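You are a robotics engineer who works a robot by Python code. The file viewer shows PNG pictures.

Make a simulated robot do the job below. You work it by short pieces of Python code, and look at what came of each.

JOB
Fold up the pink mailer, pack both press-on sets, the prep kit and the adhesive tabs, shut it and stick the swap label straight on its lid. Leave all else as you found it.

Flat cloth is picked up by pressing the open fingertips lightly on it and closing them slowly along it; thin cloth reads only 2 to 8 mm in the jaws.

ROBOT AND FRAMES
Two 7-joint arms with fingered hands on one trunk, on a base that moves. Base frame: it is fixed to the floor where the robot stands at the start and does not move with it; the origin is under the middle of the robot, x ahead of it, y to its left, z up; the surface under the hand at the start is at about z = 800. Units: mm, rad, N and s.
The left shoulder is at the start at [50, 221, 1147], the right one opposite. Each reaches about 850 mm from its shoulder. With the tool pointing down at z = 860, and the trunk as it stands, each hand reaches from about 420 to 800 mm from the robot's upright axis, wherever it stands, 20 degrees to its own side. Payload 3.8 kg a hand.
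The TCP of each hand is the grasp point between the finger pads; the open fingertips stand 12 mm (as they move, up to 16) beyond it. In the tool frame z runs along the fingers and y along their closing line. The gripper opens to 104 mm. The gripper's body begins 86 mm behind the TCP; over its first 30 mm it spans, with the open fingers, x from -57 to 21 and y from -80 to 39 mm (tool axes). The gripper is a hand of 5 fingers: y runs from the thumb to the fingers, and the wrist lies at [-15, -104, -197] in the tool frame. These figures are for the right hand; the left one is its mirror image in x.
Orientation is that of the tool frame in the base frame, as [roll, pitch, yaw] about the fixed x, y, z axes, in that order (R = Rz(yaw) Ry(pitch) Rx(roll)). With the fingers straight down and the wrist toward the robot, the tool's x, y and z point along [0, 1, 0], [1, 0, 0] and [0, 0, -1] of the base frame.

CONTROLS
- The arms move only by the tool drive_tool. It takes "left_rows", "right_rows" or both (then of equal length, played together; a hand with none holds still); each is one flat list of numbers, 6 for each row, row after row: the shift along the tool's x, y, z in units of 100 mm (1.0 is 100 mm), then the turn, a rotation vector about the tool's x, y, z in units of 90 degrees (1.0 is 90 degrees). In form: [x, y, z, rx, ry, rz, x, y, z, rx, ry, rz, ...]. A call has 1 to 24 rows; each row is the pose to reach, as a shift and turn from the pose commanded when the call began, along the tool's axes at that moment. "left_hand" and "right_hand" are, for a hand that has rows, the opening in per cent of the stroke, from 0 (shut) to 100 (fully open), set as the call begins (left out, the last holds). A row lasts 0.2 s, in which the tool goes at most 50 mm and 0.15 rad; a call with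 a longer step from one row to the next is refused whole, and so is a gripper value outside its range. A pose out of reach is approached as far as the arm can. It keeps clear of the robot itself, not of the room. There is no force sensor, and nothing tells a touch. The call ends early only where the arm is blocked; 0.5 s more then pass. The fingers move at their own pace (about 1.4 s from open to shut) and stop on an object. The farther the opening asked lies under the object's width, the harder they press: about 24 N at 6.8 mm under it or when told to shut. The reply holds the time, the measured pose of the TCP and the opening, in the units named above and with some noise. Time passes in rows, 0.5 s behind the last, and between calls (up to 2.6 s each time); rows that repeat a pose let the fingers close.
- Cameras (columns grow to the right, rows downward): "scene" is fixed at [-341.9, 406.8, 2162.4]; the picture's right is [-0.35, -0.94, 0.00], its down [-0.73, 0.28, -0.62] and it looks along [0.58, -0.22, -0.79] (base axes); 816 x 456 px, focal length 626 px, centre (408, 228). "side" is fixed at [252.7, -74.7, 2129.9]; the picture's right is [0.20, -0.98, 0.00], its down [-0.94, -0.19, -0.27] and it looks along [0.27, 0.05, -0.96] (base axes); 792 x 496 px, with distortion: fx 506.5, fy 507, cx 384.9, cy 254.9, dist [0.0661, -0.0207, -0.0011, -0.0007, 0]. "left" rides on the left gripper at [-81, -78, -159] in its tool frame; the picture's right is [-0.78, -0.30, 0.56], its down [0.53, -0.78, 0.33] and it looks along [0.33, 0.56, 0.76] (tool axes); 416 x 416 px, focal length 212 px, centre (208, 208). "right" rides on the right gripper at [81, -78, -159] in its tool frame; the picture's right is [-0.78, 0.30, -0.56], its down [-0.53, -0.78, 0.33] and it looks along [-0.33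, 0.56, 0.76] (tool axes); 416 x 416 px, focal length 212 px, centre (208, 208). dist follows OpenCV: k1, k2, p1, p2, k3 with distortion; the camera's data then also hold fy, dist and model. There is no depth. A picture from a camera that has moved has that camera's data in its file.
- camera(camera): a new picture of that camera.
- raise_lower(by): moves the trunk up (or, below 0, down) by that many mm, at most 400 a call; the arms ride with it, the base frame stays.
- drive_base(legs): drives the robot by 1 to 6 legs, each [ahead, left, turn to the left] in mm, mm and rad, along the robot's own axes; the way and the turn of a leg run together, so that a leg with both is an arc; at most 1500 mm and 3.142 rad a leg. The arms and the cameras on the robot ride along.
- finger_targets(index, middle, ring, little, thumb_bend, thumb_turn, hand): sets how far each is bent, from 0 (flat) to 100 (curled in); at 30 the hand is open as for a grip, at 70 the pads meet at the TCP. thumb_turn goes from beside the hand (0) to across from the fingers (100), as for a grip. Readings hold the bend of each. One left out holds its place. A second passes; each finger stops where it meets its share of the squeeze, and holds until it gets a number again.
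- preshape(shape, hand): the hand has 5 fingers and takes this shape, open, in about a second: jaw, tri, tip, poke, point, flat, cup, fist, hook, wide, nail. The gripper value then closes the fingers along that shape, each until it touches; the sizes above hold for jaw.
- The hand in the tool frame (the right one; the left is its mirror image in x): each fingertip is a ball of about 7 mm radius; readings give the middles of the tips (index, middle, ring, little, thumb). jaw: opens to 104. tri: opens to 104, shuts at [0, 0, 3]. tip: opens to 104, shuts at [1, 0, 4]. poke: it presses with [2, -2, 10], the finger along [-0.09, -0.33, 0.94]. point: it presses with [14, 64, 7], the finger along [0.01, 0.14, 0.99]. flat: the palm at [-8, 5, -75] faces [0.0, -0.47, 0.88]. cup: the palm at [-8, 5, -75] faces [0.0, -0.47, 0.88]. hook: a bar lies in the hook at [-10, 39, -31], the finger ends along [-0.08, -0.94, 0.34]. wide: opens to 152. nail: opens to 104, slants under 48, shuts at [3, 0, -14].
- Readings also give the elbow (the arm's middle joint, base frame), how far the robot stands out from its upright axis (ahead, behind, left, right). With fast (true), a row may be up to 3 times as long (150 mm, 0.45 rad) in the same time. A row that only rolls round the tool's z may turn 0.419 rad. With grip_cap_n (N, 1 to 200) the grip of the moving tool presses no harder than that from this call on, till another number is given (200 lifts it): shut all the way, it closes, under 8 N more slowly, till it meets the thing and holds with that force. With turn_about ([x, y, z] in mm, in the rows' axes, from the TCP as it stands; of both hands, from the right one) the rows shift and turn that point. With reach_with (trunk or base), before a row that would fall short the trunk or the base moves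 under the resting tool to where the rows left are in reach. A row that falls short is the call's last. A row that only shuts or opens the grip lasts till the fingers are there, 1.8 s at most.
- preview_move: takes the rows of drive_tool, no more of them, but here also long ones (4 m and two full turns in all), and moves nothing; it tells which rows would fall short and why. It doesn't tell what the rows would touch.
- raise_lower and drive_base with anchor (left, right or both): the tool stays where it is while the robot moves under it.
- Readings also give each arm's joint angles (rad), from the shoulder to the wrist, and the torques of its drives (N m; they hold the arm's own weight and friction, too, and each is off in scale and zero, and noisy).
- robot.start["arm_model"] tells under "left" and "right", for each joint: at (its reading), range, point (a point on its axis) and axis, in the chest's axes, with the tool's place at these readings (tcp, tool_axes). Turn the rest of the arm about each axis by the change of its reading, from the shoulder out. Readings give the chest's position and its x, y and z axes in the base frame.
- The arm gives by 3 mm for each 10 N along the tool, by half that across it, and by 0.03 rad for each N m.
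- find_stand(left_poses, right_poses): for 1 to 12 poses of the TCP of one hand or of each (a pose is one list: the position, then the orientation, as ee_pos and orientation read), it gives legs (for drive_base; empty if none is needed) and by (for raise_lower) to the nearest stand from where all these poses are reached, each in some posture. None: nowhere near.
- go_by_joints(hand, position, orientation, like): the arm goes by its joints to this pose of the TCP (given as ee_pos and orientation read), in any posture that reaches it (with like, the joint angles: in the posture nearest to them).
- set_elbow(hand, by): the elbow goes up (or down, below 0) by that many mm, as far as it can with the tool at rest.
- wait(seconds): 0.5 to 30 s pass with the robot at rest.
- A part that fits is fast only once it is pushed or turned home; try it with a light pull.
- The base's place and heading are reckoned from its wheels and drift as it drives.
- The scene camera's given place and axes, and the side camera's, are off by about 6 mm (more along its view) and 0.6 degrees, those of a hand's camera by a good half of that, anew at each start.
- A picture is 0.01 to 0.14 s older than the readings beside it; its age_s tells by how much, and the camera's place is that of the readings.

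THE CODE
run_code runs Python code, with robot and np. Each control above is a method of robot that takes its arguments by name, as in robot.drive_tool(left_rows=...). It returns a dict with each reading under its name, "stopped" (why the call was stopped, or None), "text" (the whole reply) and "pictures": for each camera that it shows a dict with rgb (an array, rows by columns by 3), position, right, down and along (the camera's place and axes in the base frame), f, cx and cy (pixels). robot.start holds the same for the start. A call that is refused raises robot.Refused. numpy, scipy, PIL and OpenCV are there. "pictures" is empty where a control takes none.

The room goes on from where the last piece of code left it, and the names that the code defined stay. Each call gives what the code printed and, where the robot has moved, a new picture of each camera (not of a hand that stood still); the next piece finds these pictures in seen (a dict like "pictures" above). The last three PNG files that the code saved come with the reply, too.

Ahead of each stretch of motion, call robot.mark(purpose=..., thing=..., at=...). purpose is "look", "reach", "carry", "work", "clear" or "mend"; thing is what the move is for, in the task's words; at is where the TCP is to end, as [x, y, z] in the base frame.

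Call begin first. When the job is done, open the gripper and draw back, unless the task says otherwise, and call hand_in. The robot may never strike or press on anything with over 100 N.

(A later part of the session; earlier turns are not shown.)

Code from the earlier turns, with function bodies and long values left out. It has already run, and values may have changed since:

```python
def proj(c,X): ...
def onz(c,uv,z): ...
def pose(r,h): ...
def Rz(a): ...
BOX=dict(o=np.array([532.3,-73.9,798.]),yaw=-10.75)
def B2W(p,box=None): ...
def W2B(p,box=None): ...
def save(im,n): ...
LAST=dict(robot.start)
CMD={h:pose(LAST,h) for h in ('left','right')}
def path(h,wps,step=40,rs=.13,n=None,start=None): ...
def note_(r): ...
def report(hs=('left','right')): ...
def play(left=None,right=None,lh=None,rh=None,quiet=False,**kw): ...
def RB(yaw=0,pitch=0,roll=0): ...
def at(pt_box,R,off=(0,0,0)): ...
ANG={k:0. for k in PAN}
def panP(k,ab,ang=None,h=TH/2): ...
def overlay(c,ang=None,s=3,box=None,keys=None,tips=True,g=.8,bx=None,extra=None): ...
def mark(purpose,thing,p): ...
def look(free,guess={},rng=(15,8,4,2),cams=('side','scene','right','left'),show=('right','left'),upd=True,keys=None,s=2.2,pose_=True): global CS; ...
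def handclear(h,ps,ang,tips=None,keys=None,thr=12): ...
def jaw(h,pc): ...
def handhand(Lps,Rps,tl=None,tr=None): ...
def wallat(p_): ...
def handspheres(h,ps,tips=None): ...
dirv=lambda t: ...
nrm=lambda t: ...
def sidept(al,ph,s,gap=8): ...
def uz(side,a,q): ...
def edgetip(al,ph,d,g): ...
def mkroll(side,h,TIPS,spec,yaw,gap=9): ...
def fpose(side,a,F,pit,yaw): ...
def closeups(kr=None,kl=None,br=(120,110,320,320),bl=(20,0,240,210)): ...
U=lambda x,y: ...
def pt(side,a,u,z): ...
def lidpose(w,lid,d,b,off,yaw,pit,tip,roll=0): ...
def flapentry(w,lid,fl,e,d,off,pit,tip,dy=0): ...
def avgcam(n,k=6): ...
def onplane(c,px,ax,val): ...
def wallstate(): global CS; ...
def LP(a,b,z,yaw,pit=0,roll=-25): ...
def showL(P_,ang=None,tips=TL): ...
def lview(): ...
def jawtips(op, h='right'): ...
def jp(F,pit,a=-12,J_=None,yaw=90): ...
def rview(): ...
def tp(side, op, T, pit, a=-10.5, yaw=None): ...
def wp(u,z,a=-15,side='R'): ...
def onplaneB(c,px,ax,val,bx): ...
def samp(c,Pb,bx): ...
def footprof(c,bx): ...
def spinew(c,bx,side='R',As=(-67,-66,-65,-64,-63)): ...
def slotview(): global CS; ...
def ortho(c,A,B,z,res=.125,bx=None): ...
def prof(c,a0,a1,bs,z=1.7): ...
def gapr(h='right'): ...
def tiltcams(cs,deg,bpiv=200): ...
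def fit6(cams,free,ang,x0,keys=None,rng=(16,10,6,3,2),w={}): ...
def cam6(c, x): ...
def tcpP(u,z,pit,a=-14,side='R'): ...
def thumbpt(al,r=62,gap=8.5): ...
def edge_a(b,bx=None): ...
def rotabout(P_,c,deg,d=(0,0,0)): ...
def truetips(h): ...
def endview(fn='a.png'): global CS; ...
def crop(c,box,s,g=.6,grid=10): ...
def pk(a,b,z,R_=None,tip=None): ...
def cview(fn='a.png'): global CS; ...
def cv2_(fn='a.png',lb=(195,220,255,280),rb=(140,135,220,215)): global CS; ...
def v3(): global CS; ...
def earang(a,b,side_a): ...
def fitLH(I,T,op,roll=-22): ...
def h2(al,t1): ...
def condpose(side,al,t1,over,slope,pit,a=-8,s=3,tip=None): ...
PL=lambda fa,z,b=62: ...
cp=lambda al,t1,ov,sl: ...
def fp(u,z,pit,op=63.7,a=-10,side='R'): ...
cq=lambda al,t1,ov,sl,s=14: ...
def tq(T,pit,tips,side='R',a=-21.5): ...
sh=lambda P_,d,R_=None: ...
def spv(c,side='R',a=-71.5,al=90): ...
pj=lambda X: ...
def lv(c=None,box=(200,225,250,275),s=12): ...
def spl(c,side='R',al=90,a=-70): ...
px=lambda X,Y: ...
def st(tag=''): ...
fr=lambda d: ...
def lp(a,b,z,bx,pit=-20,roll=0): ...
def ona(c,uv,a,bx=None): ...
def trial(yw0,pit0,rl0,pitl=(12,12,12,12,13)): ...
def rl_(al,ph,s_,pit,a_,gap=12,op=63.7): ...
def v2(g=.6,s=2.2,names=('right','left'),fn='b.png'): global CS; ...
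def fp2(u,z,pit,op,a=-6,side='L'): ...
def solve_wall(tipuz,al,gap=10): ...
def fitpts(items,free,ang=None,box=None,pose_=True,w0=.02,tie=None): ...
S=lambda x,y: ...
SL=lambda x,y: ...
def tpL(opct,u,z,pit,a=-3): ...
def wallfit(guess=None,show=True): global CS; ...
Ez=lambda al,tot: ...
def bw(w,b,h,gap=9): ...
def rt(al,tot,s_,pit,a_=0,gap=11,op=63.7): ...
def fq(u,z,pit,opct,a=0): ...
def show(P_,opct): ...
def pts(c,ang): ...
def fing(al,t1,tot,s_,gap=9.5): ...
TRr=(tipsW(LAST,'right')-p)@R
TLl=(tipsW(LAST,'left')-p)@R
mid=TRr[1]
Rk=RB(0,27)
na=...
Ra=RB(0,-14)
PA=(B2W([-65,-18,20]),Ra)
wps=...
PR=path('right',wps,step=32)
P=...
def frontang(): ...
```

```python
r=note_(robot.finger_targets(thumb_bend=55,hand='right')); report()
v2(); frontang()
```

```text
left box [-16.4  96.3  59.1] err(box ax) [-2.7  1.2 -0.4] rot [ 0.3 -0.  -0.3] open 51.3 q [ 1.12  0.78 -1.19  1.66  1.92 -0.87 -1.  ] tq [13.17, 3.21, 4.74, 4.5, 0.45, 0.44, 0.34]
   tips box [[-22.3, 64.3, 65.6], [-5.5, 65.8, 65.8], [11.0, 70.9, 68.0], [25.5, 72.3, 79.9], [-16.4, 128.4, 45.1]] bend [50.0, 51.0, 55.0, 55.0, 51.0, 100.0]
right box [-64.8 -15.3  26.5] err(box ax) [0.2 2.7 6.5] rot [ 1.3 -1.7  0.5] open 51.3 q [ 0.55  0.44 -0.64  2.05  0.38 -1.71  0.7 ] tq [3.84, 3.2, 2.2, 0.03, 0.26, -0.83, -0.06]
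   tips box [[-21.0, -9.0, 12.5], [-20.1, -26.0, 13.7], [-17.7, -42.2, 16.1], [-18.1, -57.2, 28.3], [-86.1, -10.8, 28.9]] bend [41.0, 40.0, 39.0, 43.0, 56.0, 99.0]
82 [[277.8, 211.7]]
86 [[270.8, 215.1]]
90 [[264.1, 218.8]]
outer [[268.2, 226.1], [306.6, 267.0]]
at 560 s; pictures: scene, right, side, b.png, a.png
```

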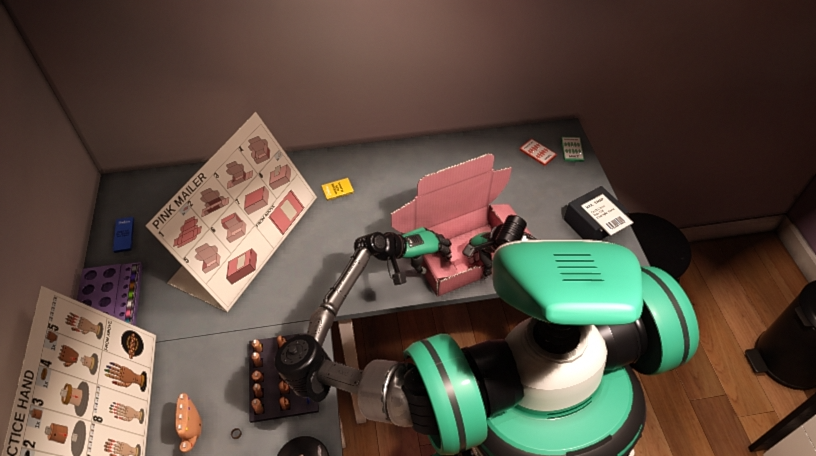

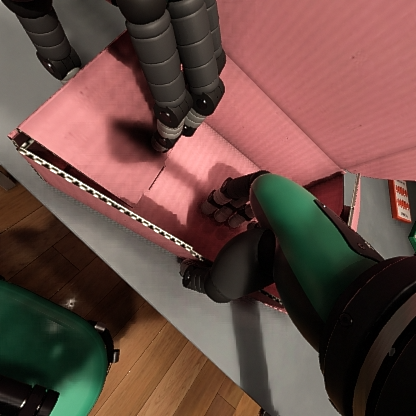

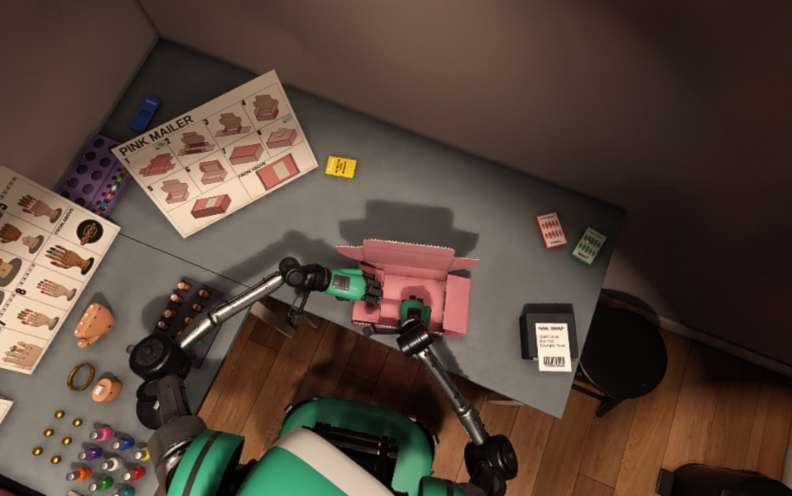

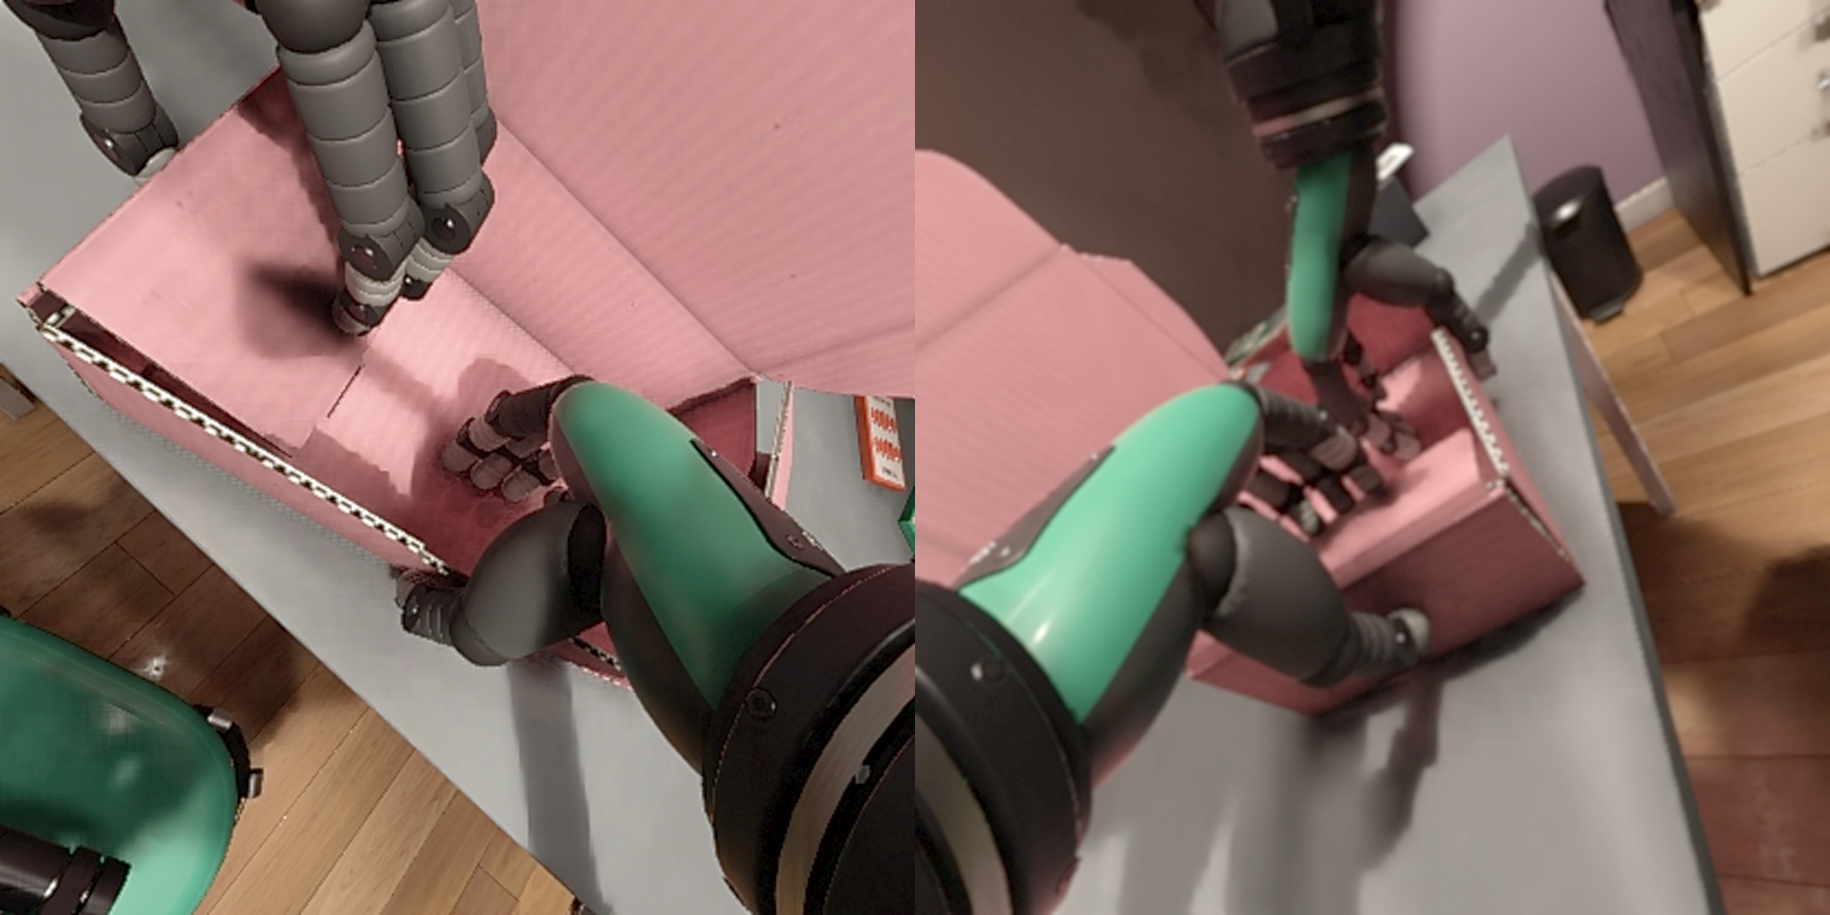

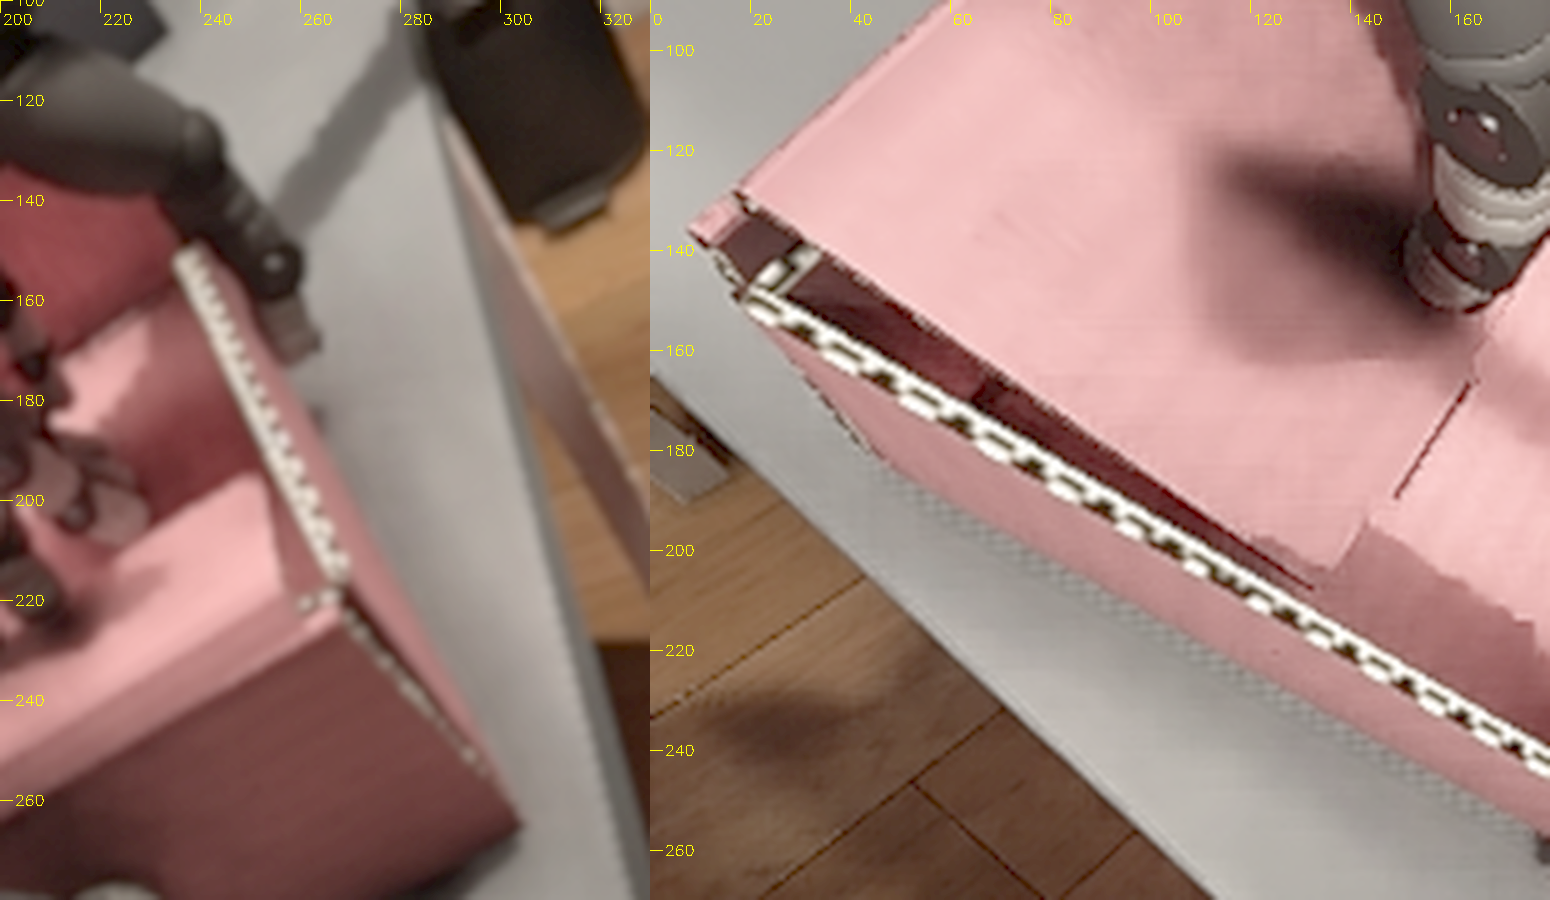

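```python
ANG.update(front=88)
K=[(88,36,214,56.5,16,34),(88,41,224,56.5,12,30),(88.5,47,235,56.5,7,24.5)]
Ps=[]
for al,t1,tot,s_,pit,op in K:
    u,z=fing(al,t1,tot,s_,8.7); P=fq(u,z+1,pit,op,-1); Ps.append(P); print(W2B(P[0]).round(1),end=' '); show(P,op)
mark('work','left inner wall of the mailer',Ps[-1])
for P,k in zip(Ps,K):
    play(left=path('left',[P],step=5,rs=.04),lh=k[5])
    e=(pose(LAST,'left')[0]-CMD['left'][0])[2]
    if e>2.3: print('load',e); break
v2()
```

```text
[-12.   98.7  51.4] F 52.9 56.7 T -12.4 39.0
[-12.  100.6  45.4] F 48.4 47.7 T -12.1 35.9
[-12.  102.5  39.7] F 42.5 38.9 T -10.5 33.5
["left joints allow a turn about the tool's z of: [2.443, -3.316]"]
left box [-13.9  99.7  50.3] err(box ax) [-1.9  1.  -1.1] rot [ 0.3 -0.1 -0.2] open 50.4 q [ 1.14  0.78 -1.22  1.65  1.88 -0.88 -0.96] tq [12.73, 2.65, 5.12, 3.5, 0.28, 0.21, 0.38]
   tips box [[-20.0, 67.4, 55.1], [-3.2, 68.8, 55.5], [13.4, 72.9, 58.2], [27.8, 74.3, 69.9], [-13.7, 132.4, 38.0]] bend [50.0, 51.0, 54.0, 55.0, 51.0, 100.0]
["left joints allow a turn about the tool's z of: [2.443, -3.316]"]
left box [-15.  103.   45.5] err(box ax) [-3.   2.4  0.1] rot [ 0.3  0.  -0.3] open 41.0 q [ 1.18  0.76 -1.25  1.65  1.81 -0.91 -0.89] tq [13.76, 3.23, 5.23, 3.69, 0.16, 0.19, 0.26]
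   tips box [[-21.2, 74.4, 47.3], [-4.2, 74.8, 46.7], [12.5, 76.6, 50.9], [27.9, 80.8, 62.2], [-15.2, 129.1, 37.2]] bend [54.0, 54.0, 55.0, 58.0, 55.0, 100.0]
["left joints allow a turn about the tool's z of: [2.443, -3.316]"]
left box [-13.9 103.4  39.1] err(box ax) [-1.9  0.9 -0.6] rot [0.1 0.2 0. ] open 34.9 q [ 1.23  0.74 -1.31  1.64  1.75 -0.94 -0.82] tq [12.51, 2.81, 5.37, 3.57, 0.26, 0.46, 0.28]
   tips box [[-19.5, 79.3, 38.3], [-3.0, 79.4, 37.8], [14.2, 78.8, 41.1], [29.1, 82.7, 53.2], [-14.1, 127.2, 33.6]] bend [57.0, 57.0, 57.0, 60.0, 56.0, 100.0]
at 563 s; pictures: scene, left, side, b.png
```

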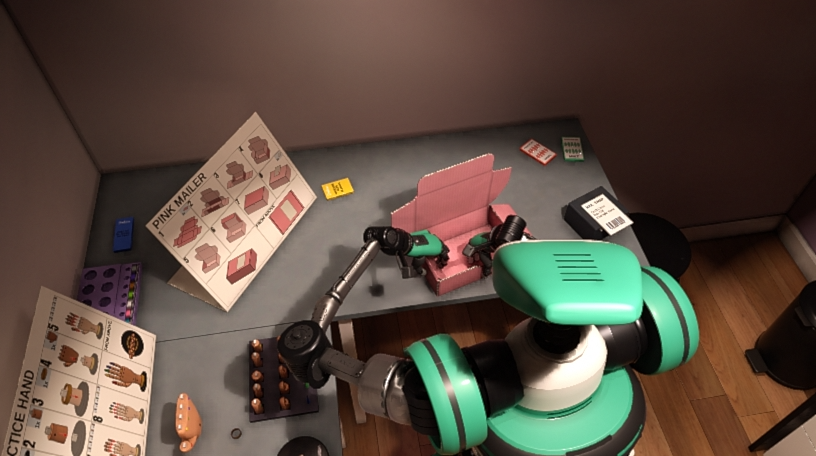

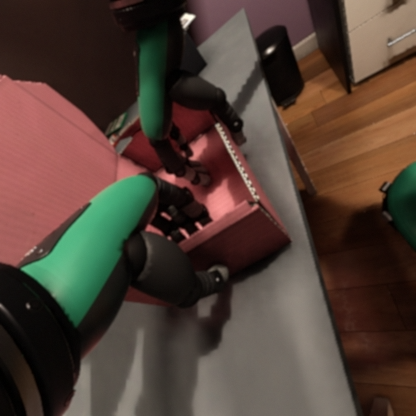

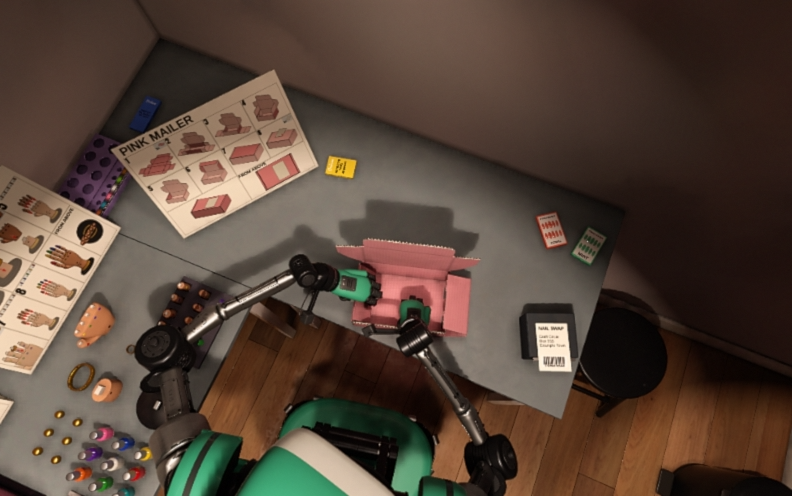

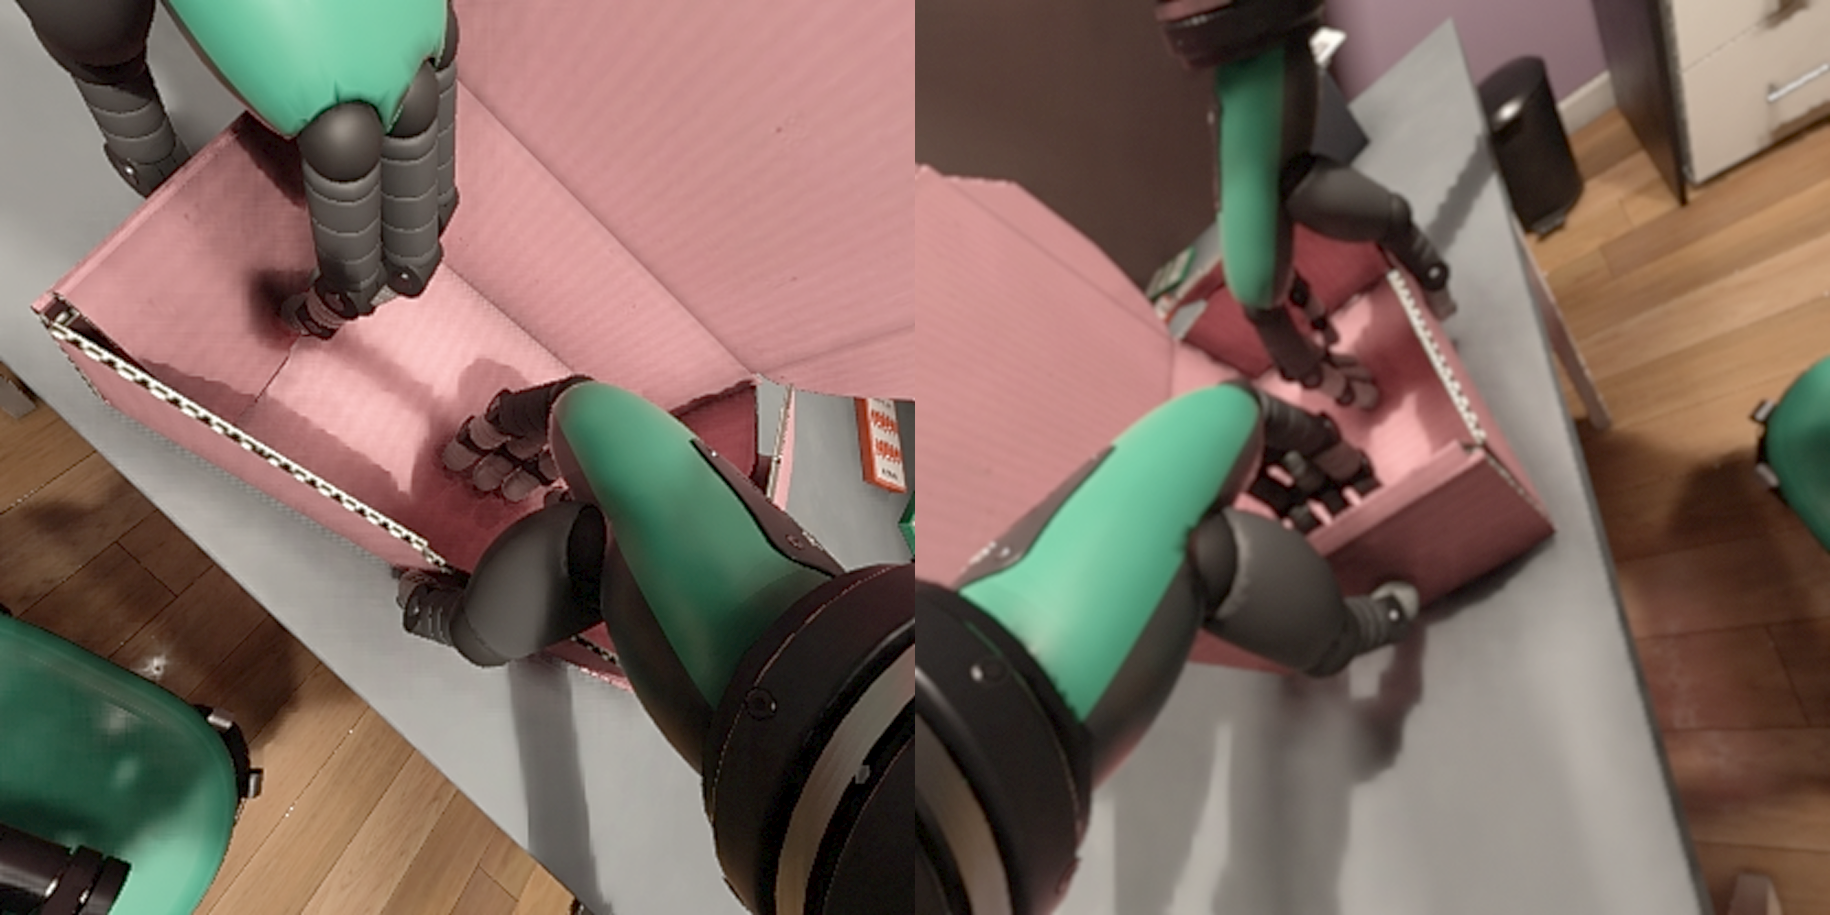

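```python
K=[(89,55,247,56,3,18),(89.5,65,256,55.5,0,13)]
Ps=[]
for al,t1,tot,s_,pit,op in K:
    u,z=fing(al,t1,tot,s_,8.7); P=fq(u,z+.5,pit,op,0); Ps.append(P); print(W2B(P[0]).round(1),end=' '); show(P,op)
mark('work','left inner wall of the mailer',Ps[-1])
for P,k in zip(Ps,K):
    play(left=path('left',[P],step=4,rs=.04),lh=k[5])
    e=(pose(LAST,'left')[0]-CMD['left'][0])[2]
    if e>2.3: print('load',e); break
v2()
```

```text
[-11.  105.8  33.7] F 34.1 30.8 T -9.2 29.6
[-11.  108.5  30.2] F 27.4 26.2 T -8.4 27.2
["left joints allow a turn about the tool's z of: [2.443, -3.316]"]
left box [-14.  108.6  33.9] err(box ax) [-3.   2.8  0.2] rot [ 0.1  0.1 -0. ] open 24.5 q [ 1.26  0.72 -1.34  1.63  1.7  -0.97 -0.77] tq [12.24, -0.61, 4.42, 3.99, 0.36, 0.86, 0.37]
   tips box [[-20.4, 91.1, 31.5], [-2.6, 91.9, 32.0], [14.2, 87.7, 35.6], [29.2, 91.4, 47.1], [-13.8, 123.6, 33.1]] bend [64.0, 63.0, 60.0, 64.0, 61.0, 100.0]
["left joints allow a turn about the tool's z of: [2.443, -2.443]"]
left box [-13.3 110.9  30.5] err(box ax) [-2.3  2.4  0.3] rot [ 0.2 -0.2 -0.4] open 20.7 q [ 1.29  0.7  -1.36  1.63  1.66 -1.   -0.73] tq [11.6, 1.31, 3.82, 3.68, 0.2, 0.42, 0.41]
   tips box [[-19.6, 96.8, 26.9], [-2.3, 96.0, 28.2], [14.6, 92.4, 30.8], [27.8, 95.9, 42.8], [-13.0, 123.4, 30.0]] bend [65.0, 65.0, 63.0, 66.0, 62.0, 100.0]
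at 564 s; pictures: scene, left, side, b.png
```

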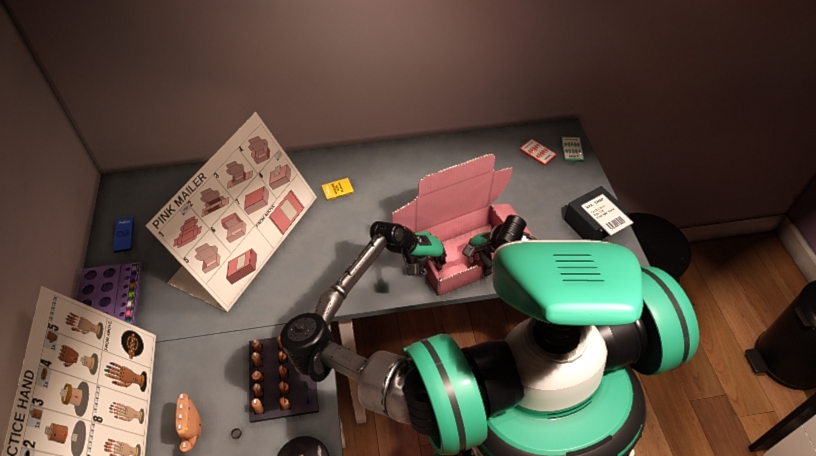

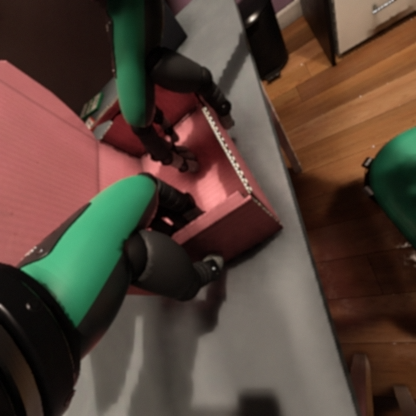

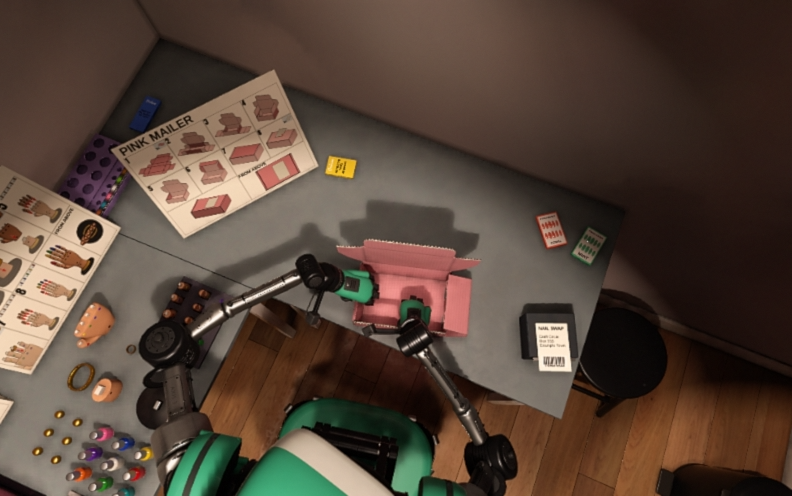

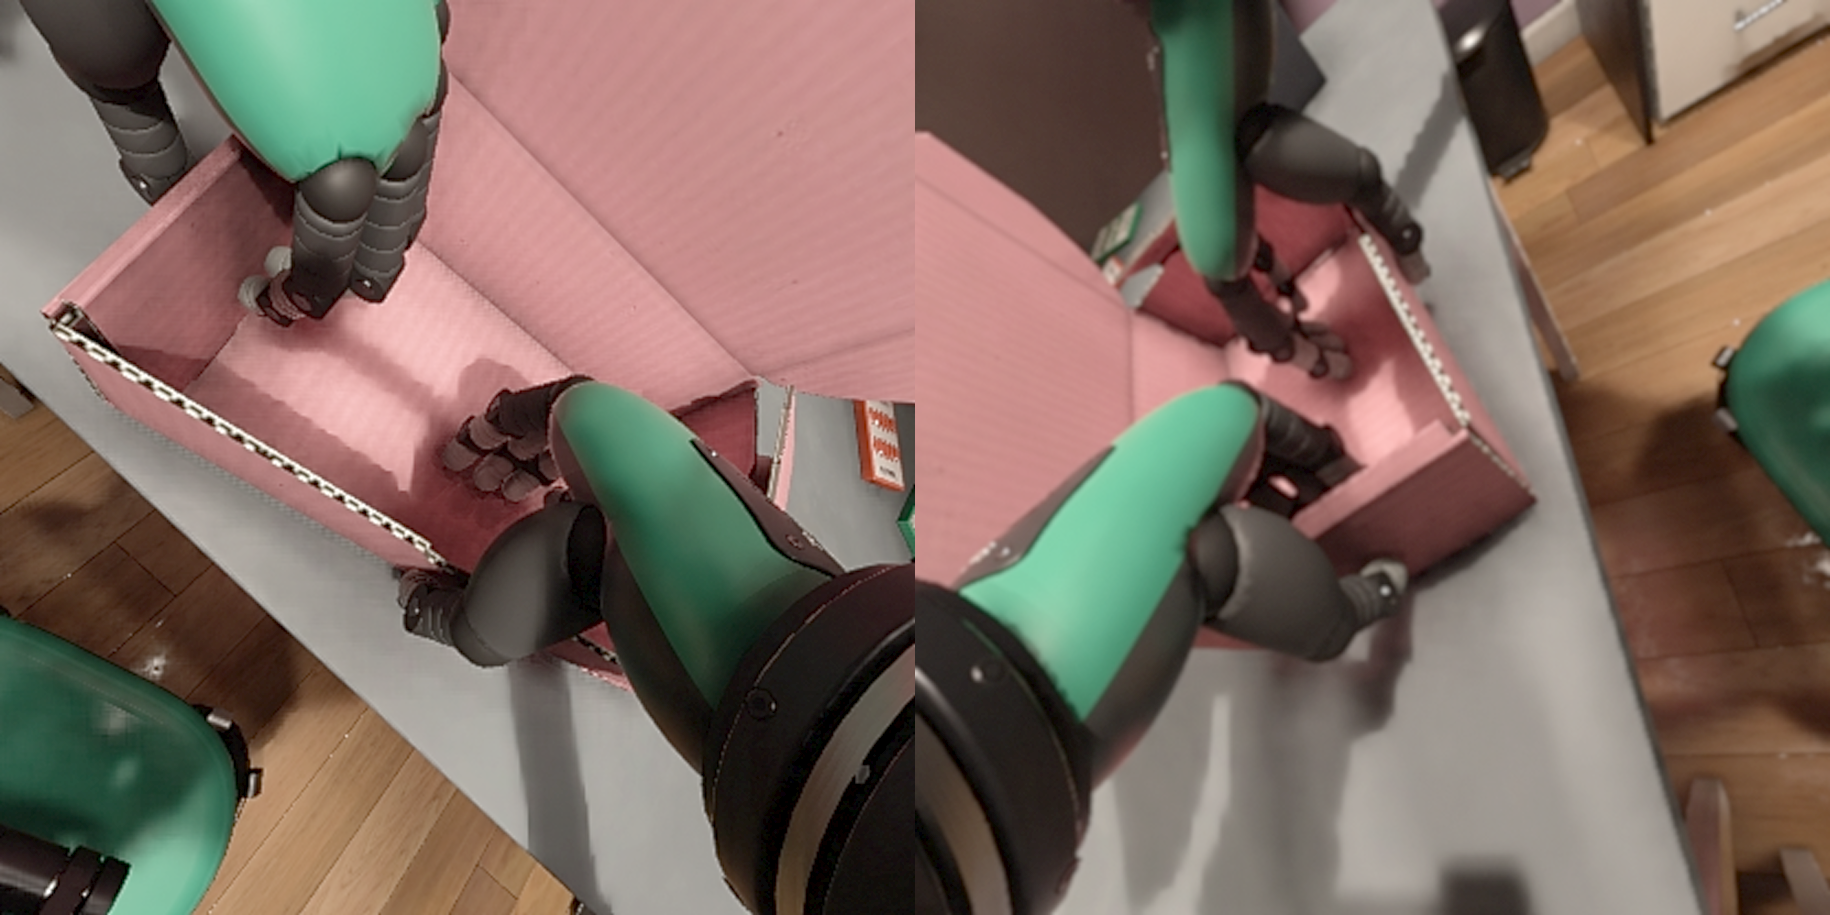

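```python
cR=avgcam('right',4); cL=avgcam('left',4)
a=crop(cR,(10,110,130,200),10,.5,10); b=crop(cL,(215,175,290,240),10,.55,10)
b=np.vstack([b,np.zeros((a.shape[0]-b.shape[0],b.shape[1],3),np.uint8)])
save(np.hstack([a,b]),'a.png')
```

```text
at 564 s; pictures: a.png
```

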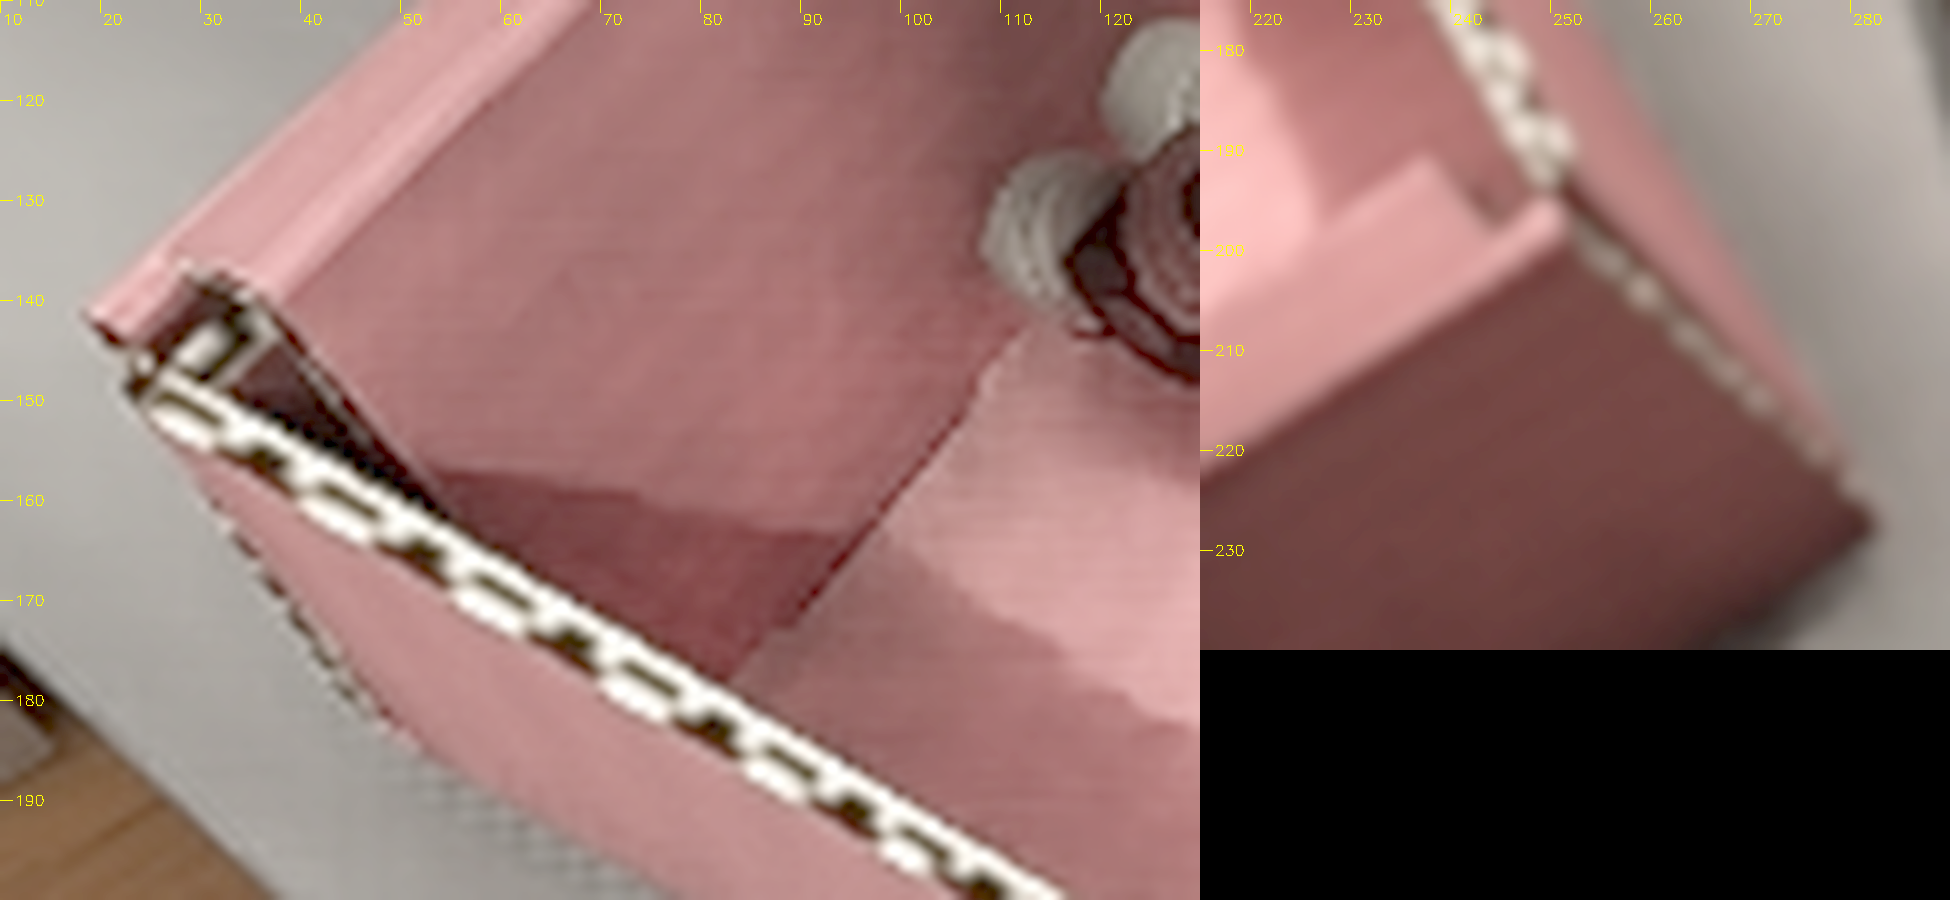

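```python
R0=RB(-90,0)
for b_,z_,op in [(110.3,26.5,9),(111.3,23.5,6.5),(112,21,4.4)]:
    P=(B2W([-11,b_,z_]),R0)
    play(left=path('left',[P],step=3,n=2),lh=op)
v2()
cR=avgcam('right',4); cL=avgcam('left',4)
a=crop(cR,(10,90,130,200),8,.5,10); b=crop(cL,(205,150,305,260),8,.55,10)
save(np.hstack([a,b]),'a.png')
```

```text
["left joints allow a turn about the tool's z of: [2.443, -2.443]"]
left box [-13.3 112.6  29.4] err(box ax) [-2.3  2.3  2.9] rot [ 0.2 -0.2 -0.4] open 17.6 q [ 1.28  0.7  -1.36  1.62  1.66 -1.   -0.74] tq [10.73, 0.18, 3.2, 2.77, -0.11, 0.88, 0.15]
   tips box [[-20.1, 101.1, 26.1], [-2.1, 100.6, 27.4], [14.4, 97.8, 30.1], [29.2, 98.6, 41.5], [-13.0, 123.4, 28.8]] bend [68.0, 68.0, 66.0, 68.0, 64.0, 100.0]
["left joints allow a turn about the tool's z of: [2.443, -2.443]"]
left box [-13.7 113.1  29. ] err(box ax) [-2.7  1.8  5.5] rot [ 0.2 -0.  -0.5] open 13.8 q [ 1.28  0.7  -1.36  1.62  1.66 -1.   -0.75] tq [9.14, 0.26, 2.26, 1.21, -0.65, 0.58, 0.09]
   tips box [[-18.5, 101.9, 26.8], [-3.5, 101.9, 27.4], [13.1, 100.8, 29.9], [27.4, 101.7, 41.3], [-13.6, 122.4, 28.0]] bend [69.0, 69.0, 68.0, 68.0, 65.0, 100.0]
["left joints allow a turn about the tool's z of: [2.443, -2.443]"]
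left box [-13.6 113.7  27.9] err(box ax) [-2.6  1.7  6.9] rot [ 0.1 -0.3 -0.4] open 13.4 q [ 1.28  0.7  -1.36  1.62  1.66 -1.   -0.75] tq [6.95, 1.35, 0.06, 1.66, -0.53, 0.06, 0.2]
   tips box [[-19.6, 104.9, 25.6], [-2.7, 104.2, 26.4], [14.4, 103.3, 29.0], [27.9, 103.3, 39.4], [-13.7, 122.9, 26.1]] bend [70.0, 70.0, 69.0, 70.0, 65.0, 100.0]
at 567 s; pictures: scene, left, side, b.png, a.png
```

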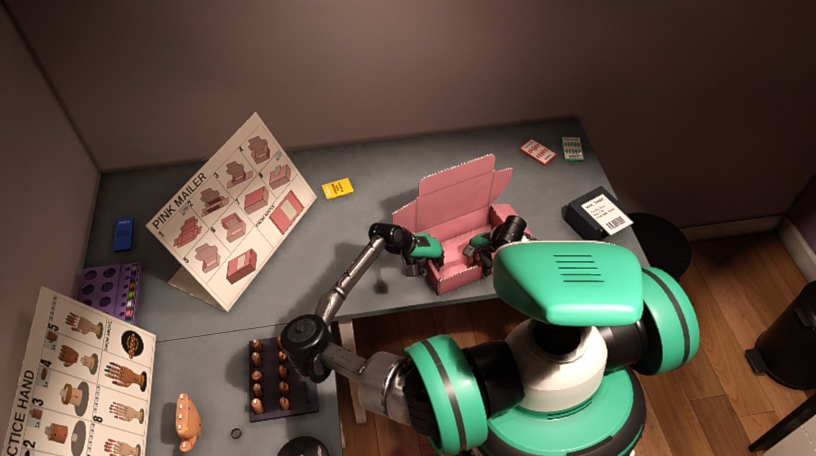

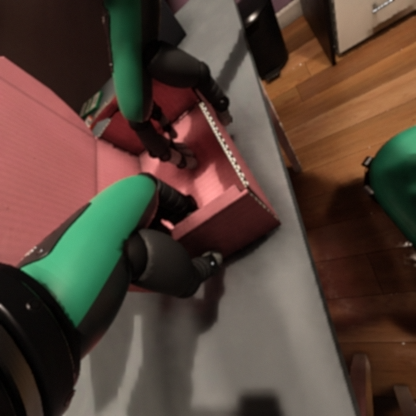

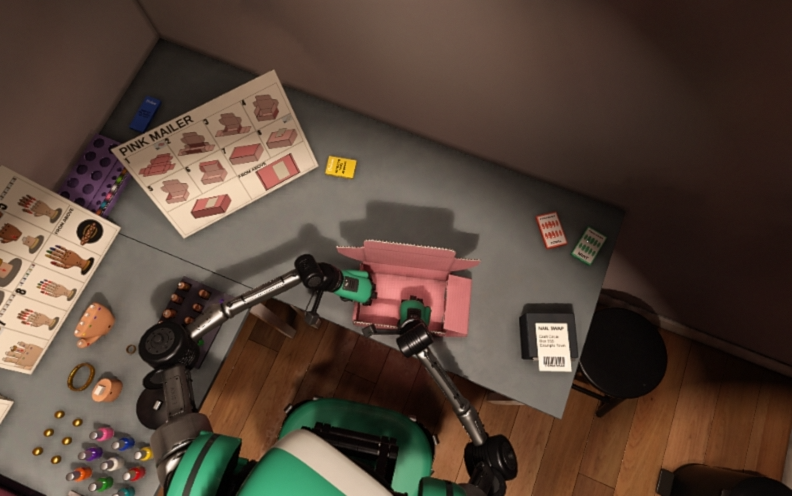

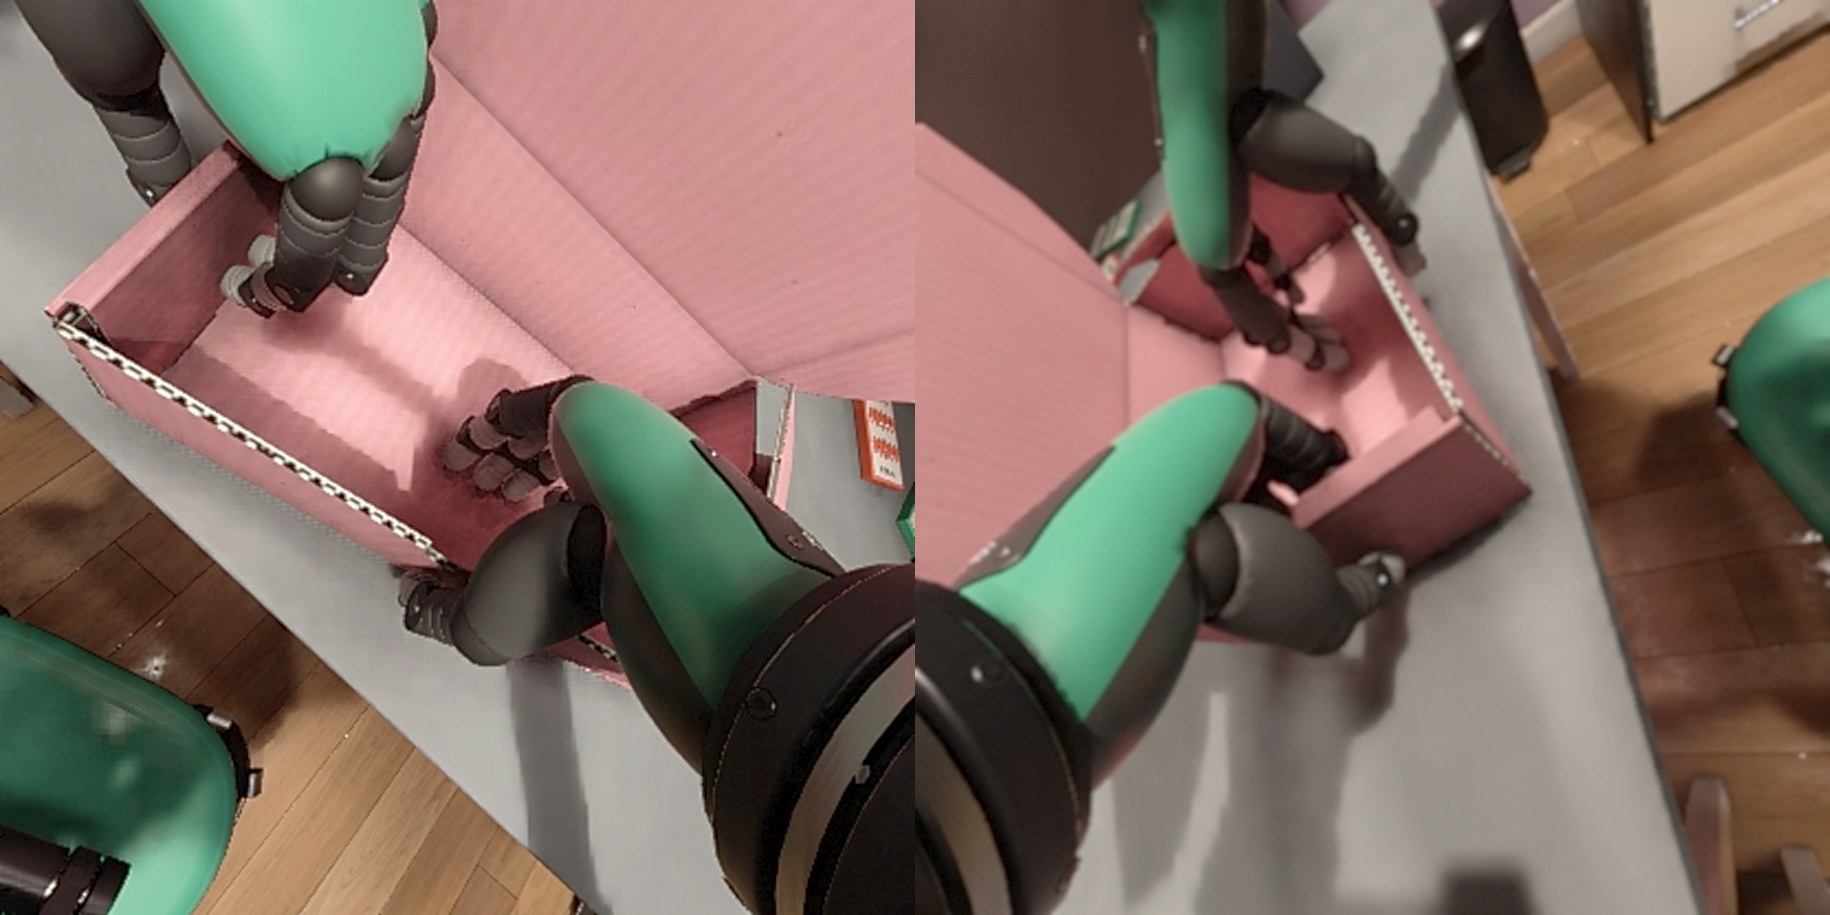

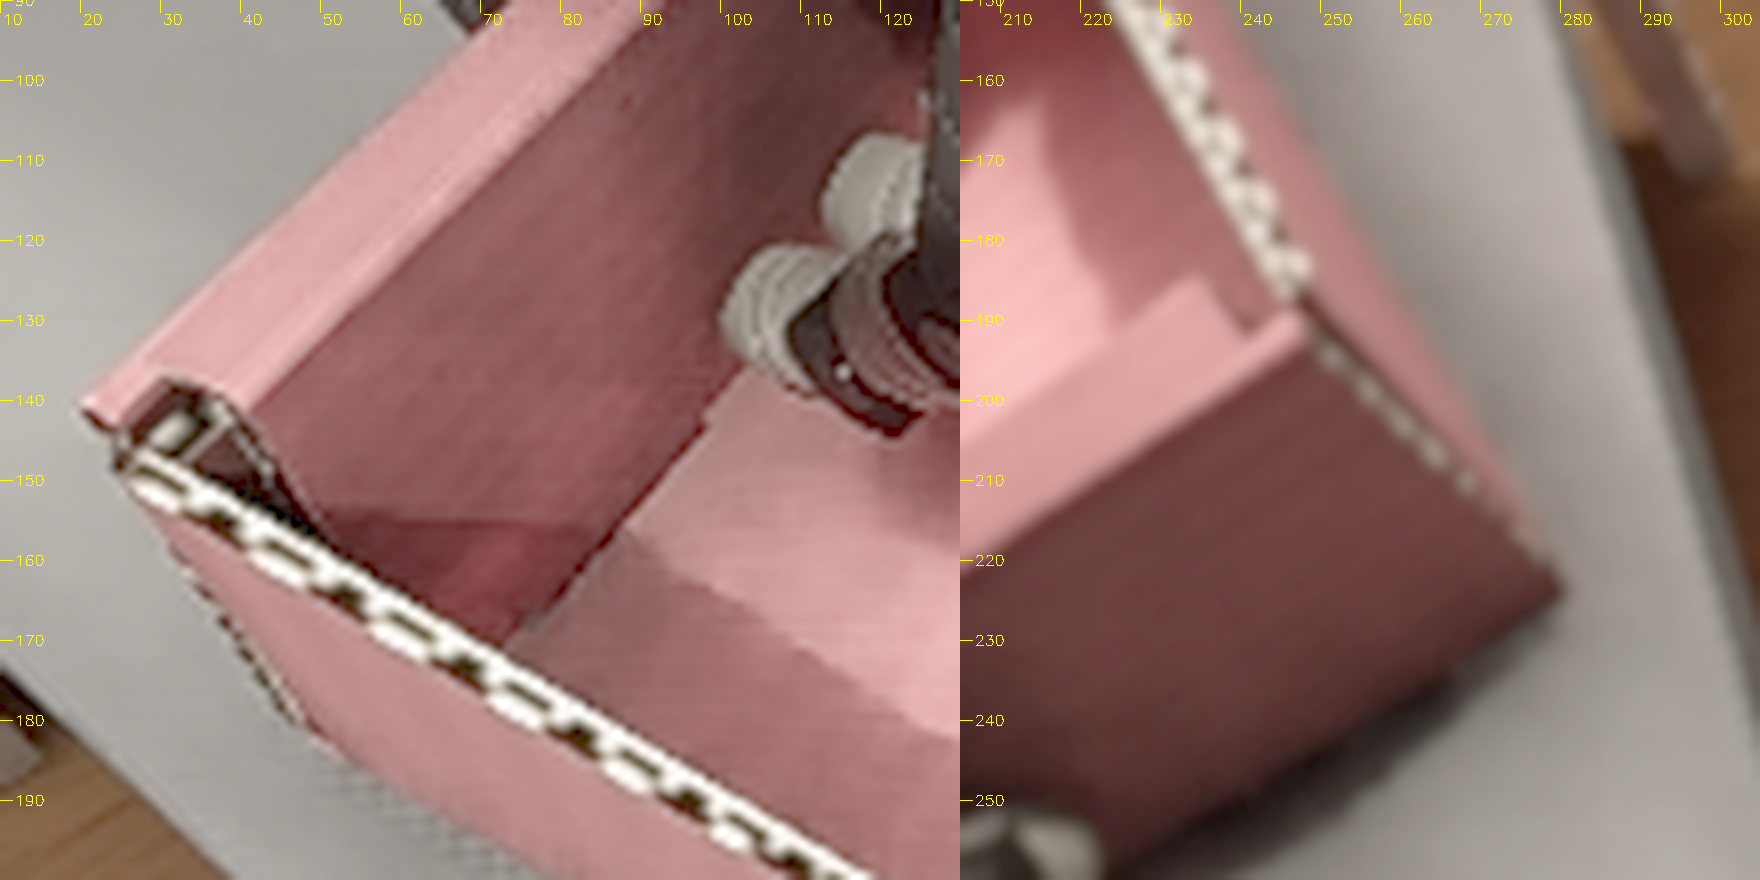

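```python
it=[(cR,'outL',(-75.5,192),(21,141)),(cR,'front',(-147.5,115.5),(26,148)),(cR,'front',(-74.2,115.5),(52,185)),
    (cL,'outL',(-75.5,192),(248,190.5)),(cL,'outL',(-75.5,118.5),(279.5,223.5)),(cL,'front',(-147.5,115.5),(247,186)),
    (cR,'back',(146.8,-115.5),S(756,379)),(cR,'back',(74.2,40),S(470,295))]
A0={**ANG,'outL':91,'spL':85,'inL':92,'front':89}
b_,a_=fitpts(it[:7],['outL','front'],ang=A0)
for uv in [(98.5,142),(78,167),(88,155)]:
    print([W2B(onz(cR,uv,798+z),b_).round(1) if 0 else (Rz(-b_['yaw'])@(onz(cR,uv,798+z)-b_['o'])).round(1).tolist() for z in (1.7,)])
sl=[B2W(np.array([[s*26,109.9,1.7],[s*53,109.9,1.7],[s*53,113.9,1.7],[s*26,113.9,1.7]]),b_) for s in (-1,1)]
save(overlay(cR,a_,s=8,box=(10,70,200,200),keys=['outL','spL','inL','front'],bx=b_,extra=sl,g=.5),'a.png')
```

```text
[512.5 -65.4 798. ] 5.51 {'outL': 89.9, 'front': 87.9} res [ 0.3 -1.6  0.3 -2.4  2.3 -2.4  0.8 -1.6  3.6 -1.7  1.7 -1.8  1.   0.1]
[[-24.1, 109.4, 1.7]]
[[-53.5, 109.4, 1.7]]
[[-39.8, 109.3, 1.7]]
at 567 s; pictures: a.png
```

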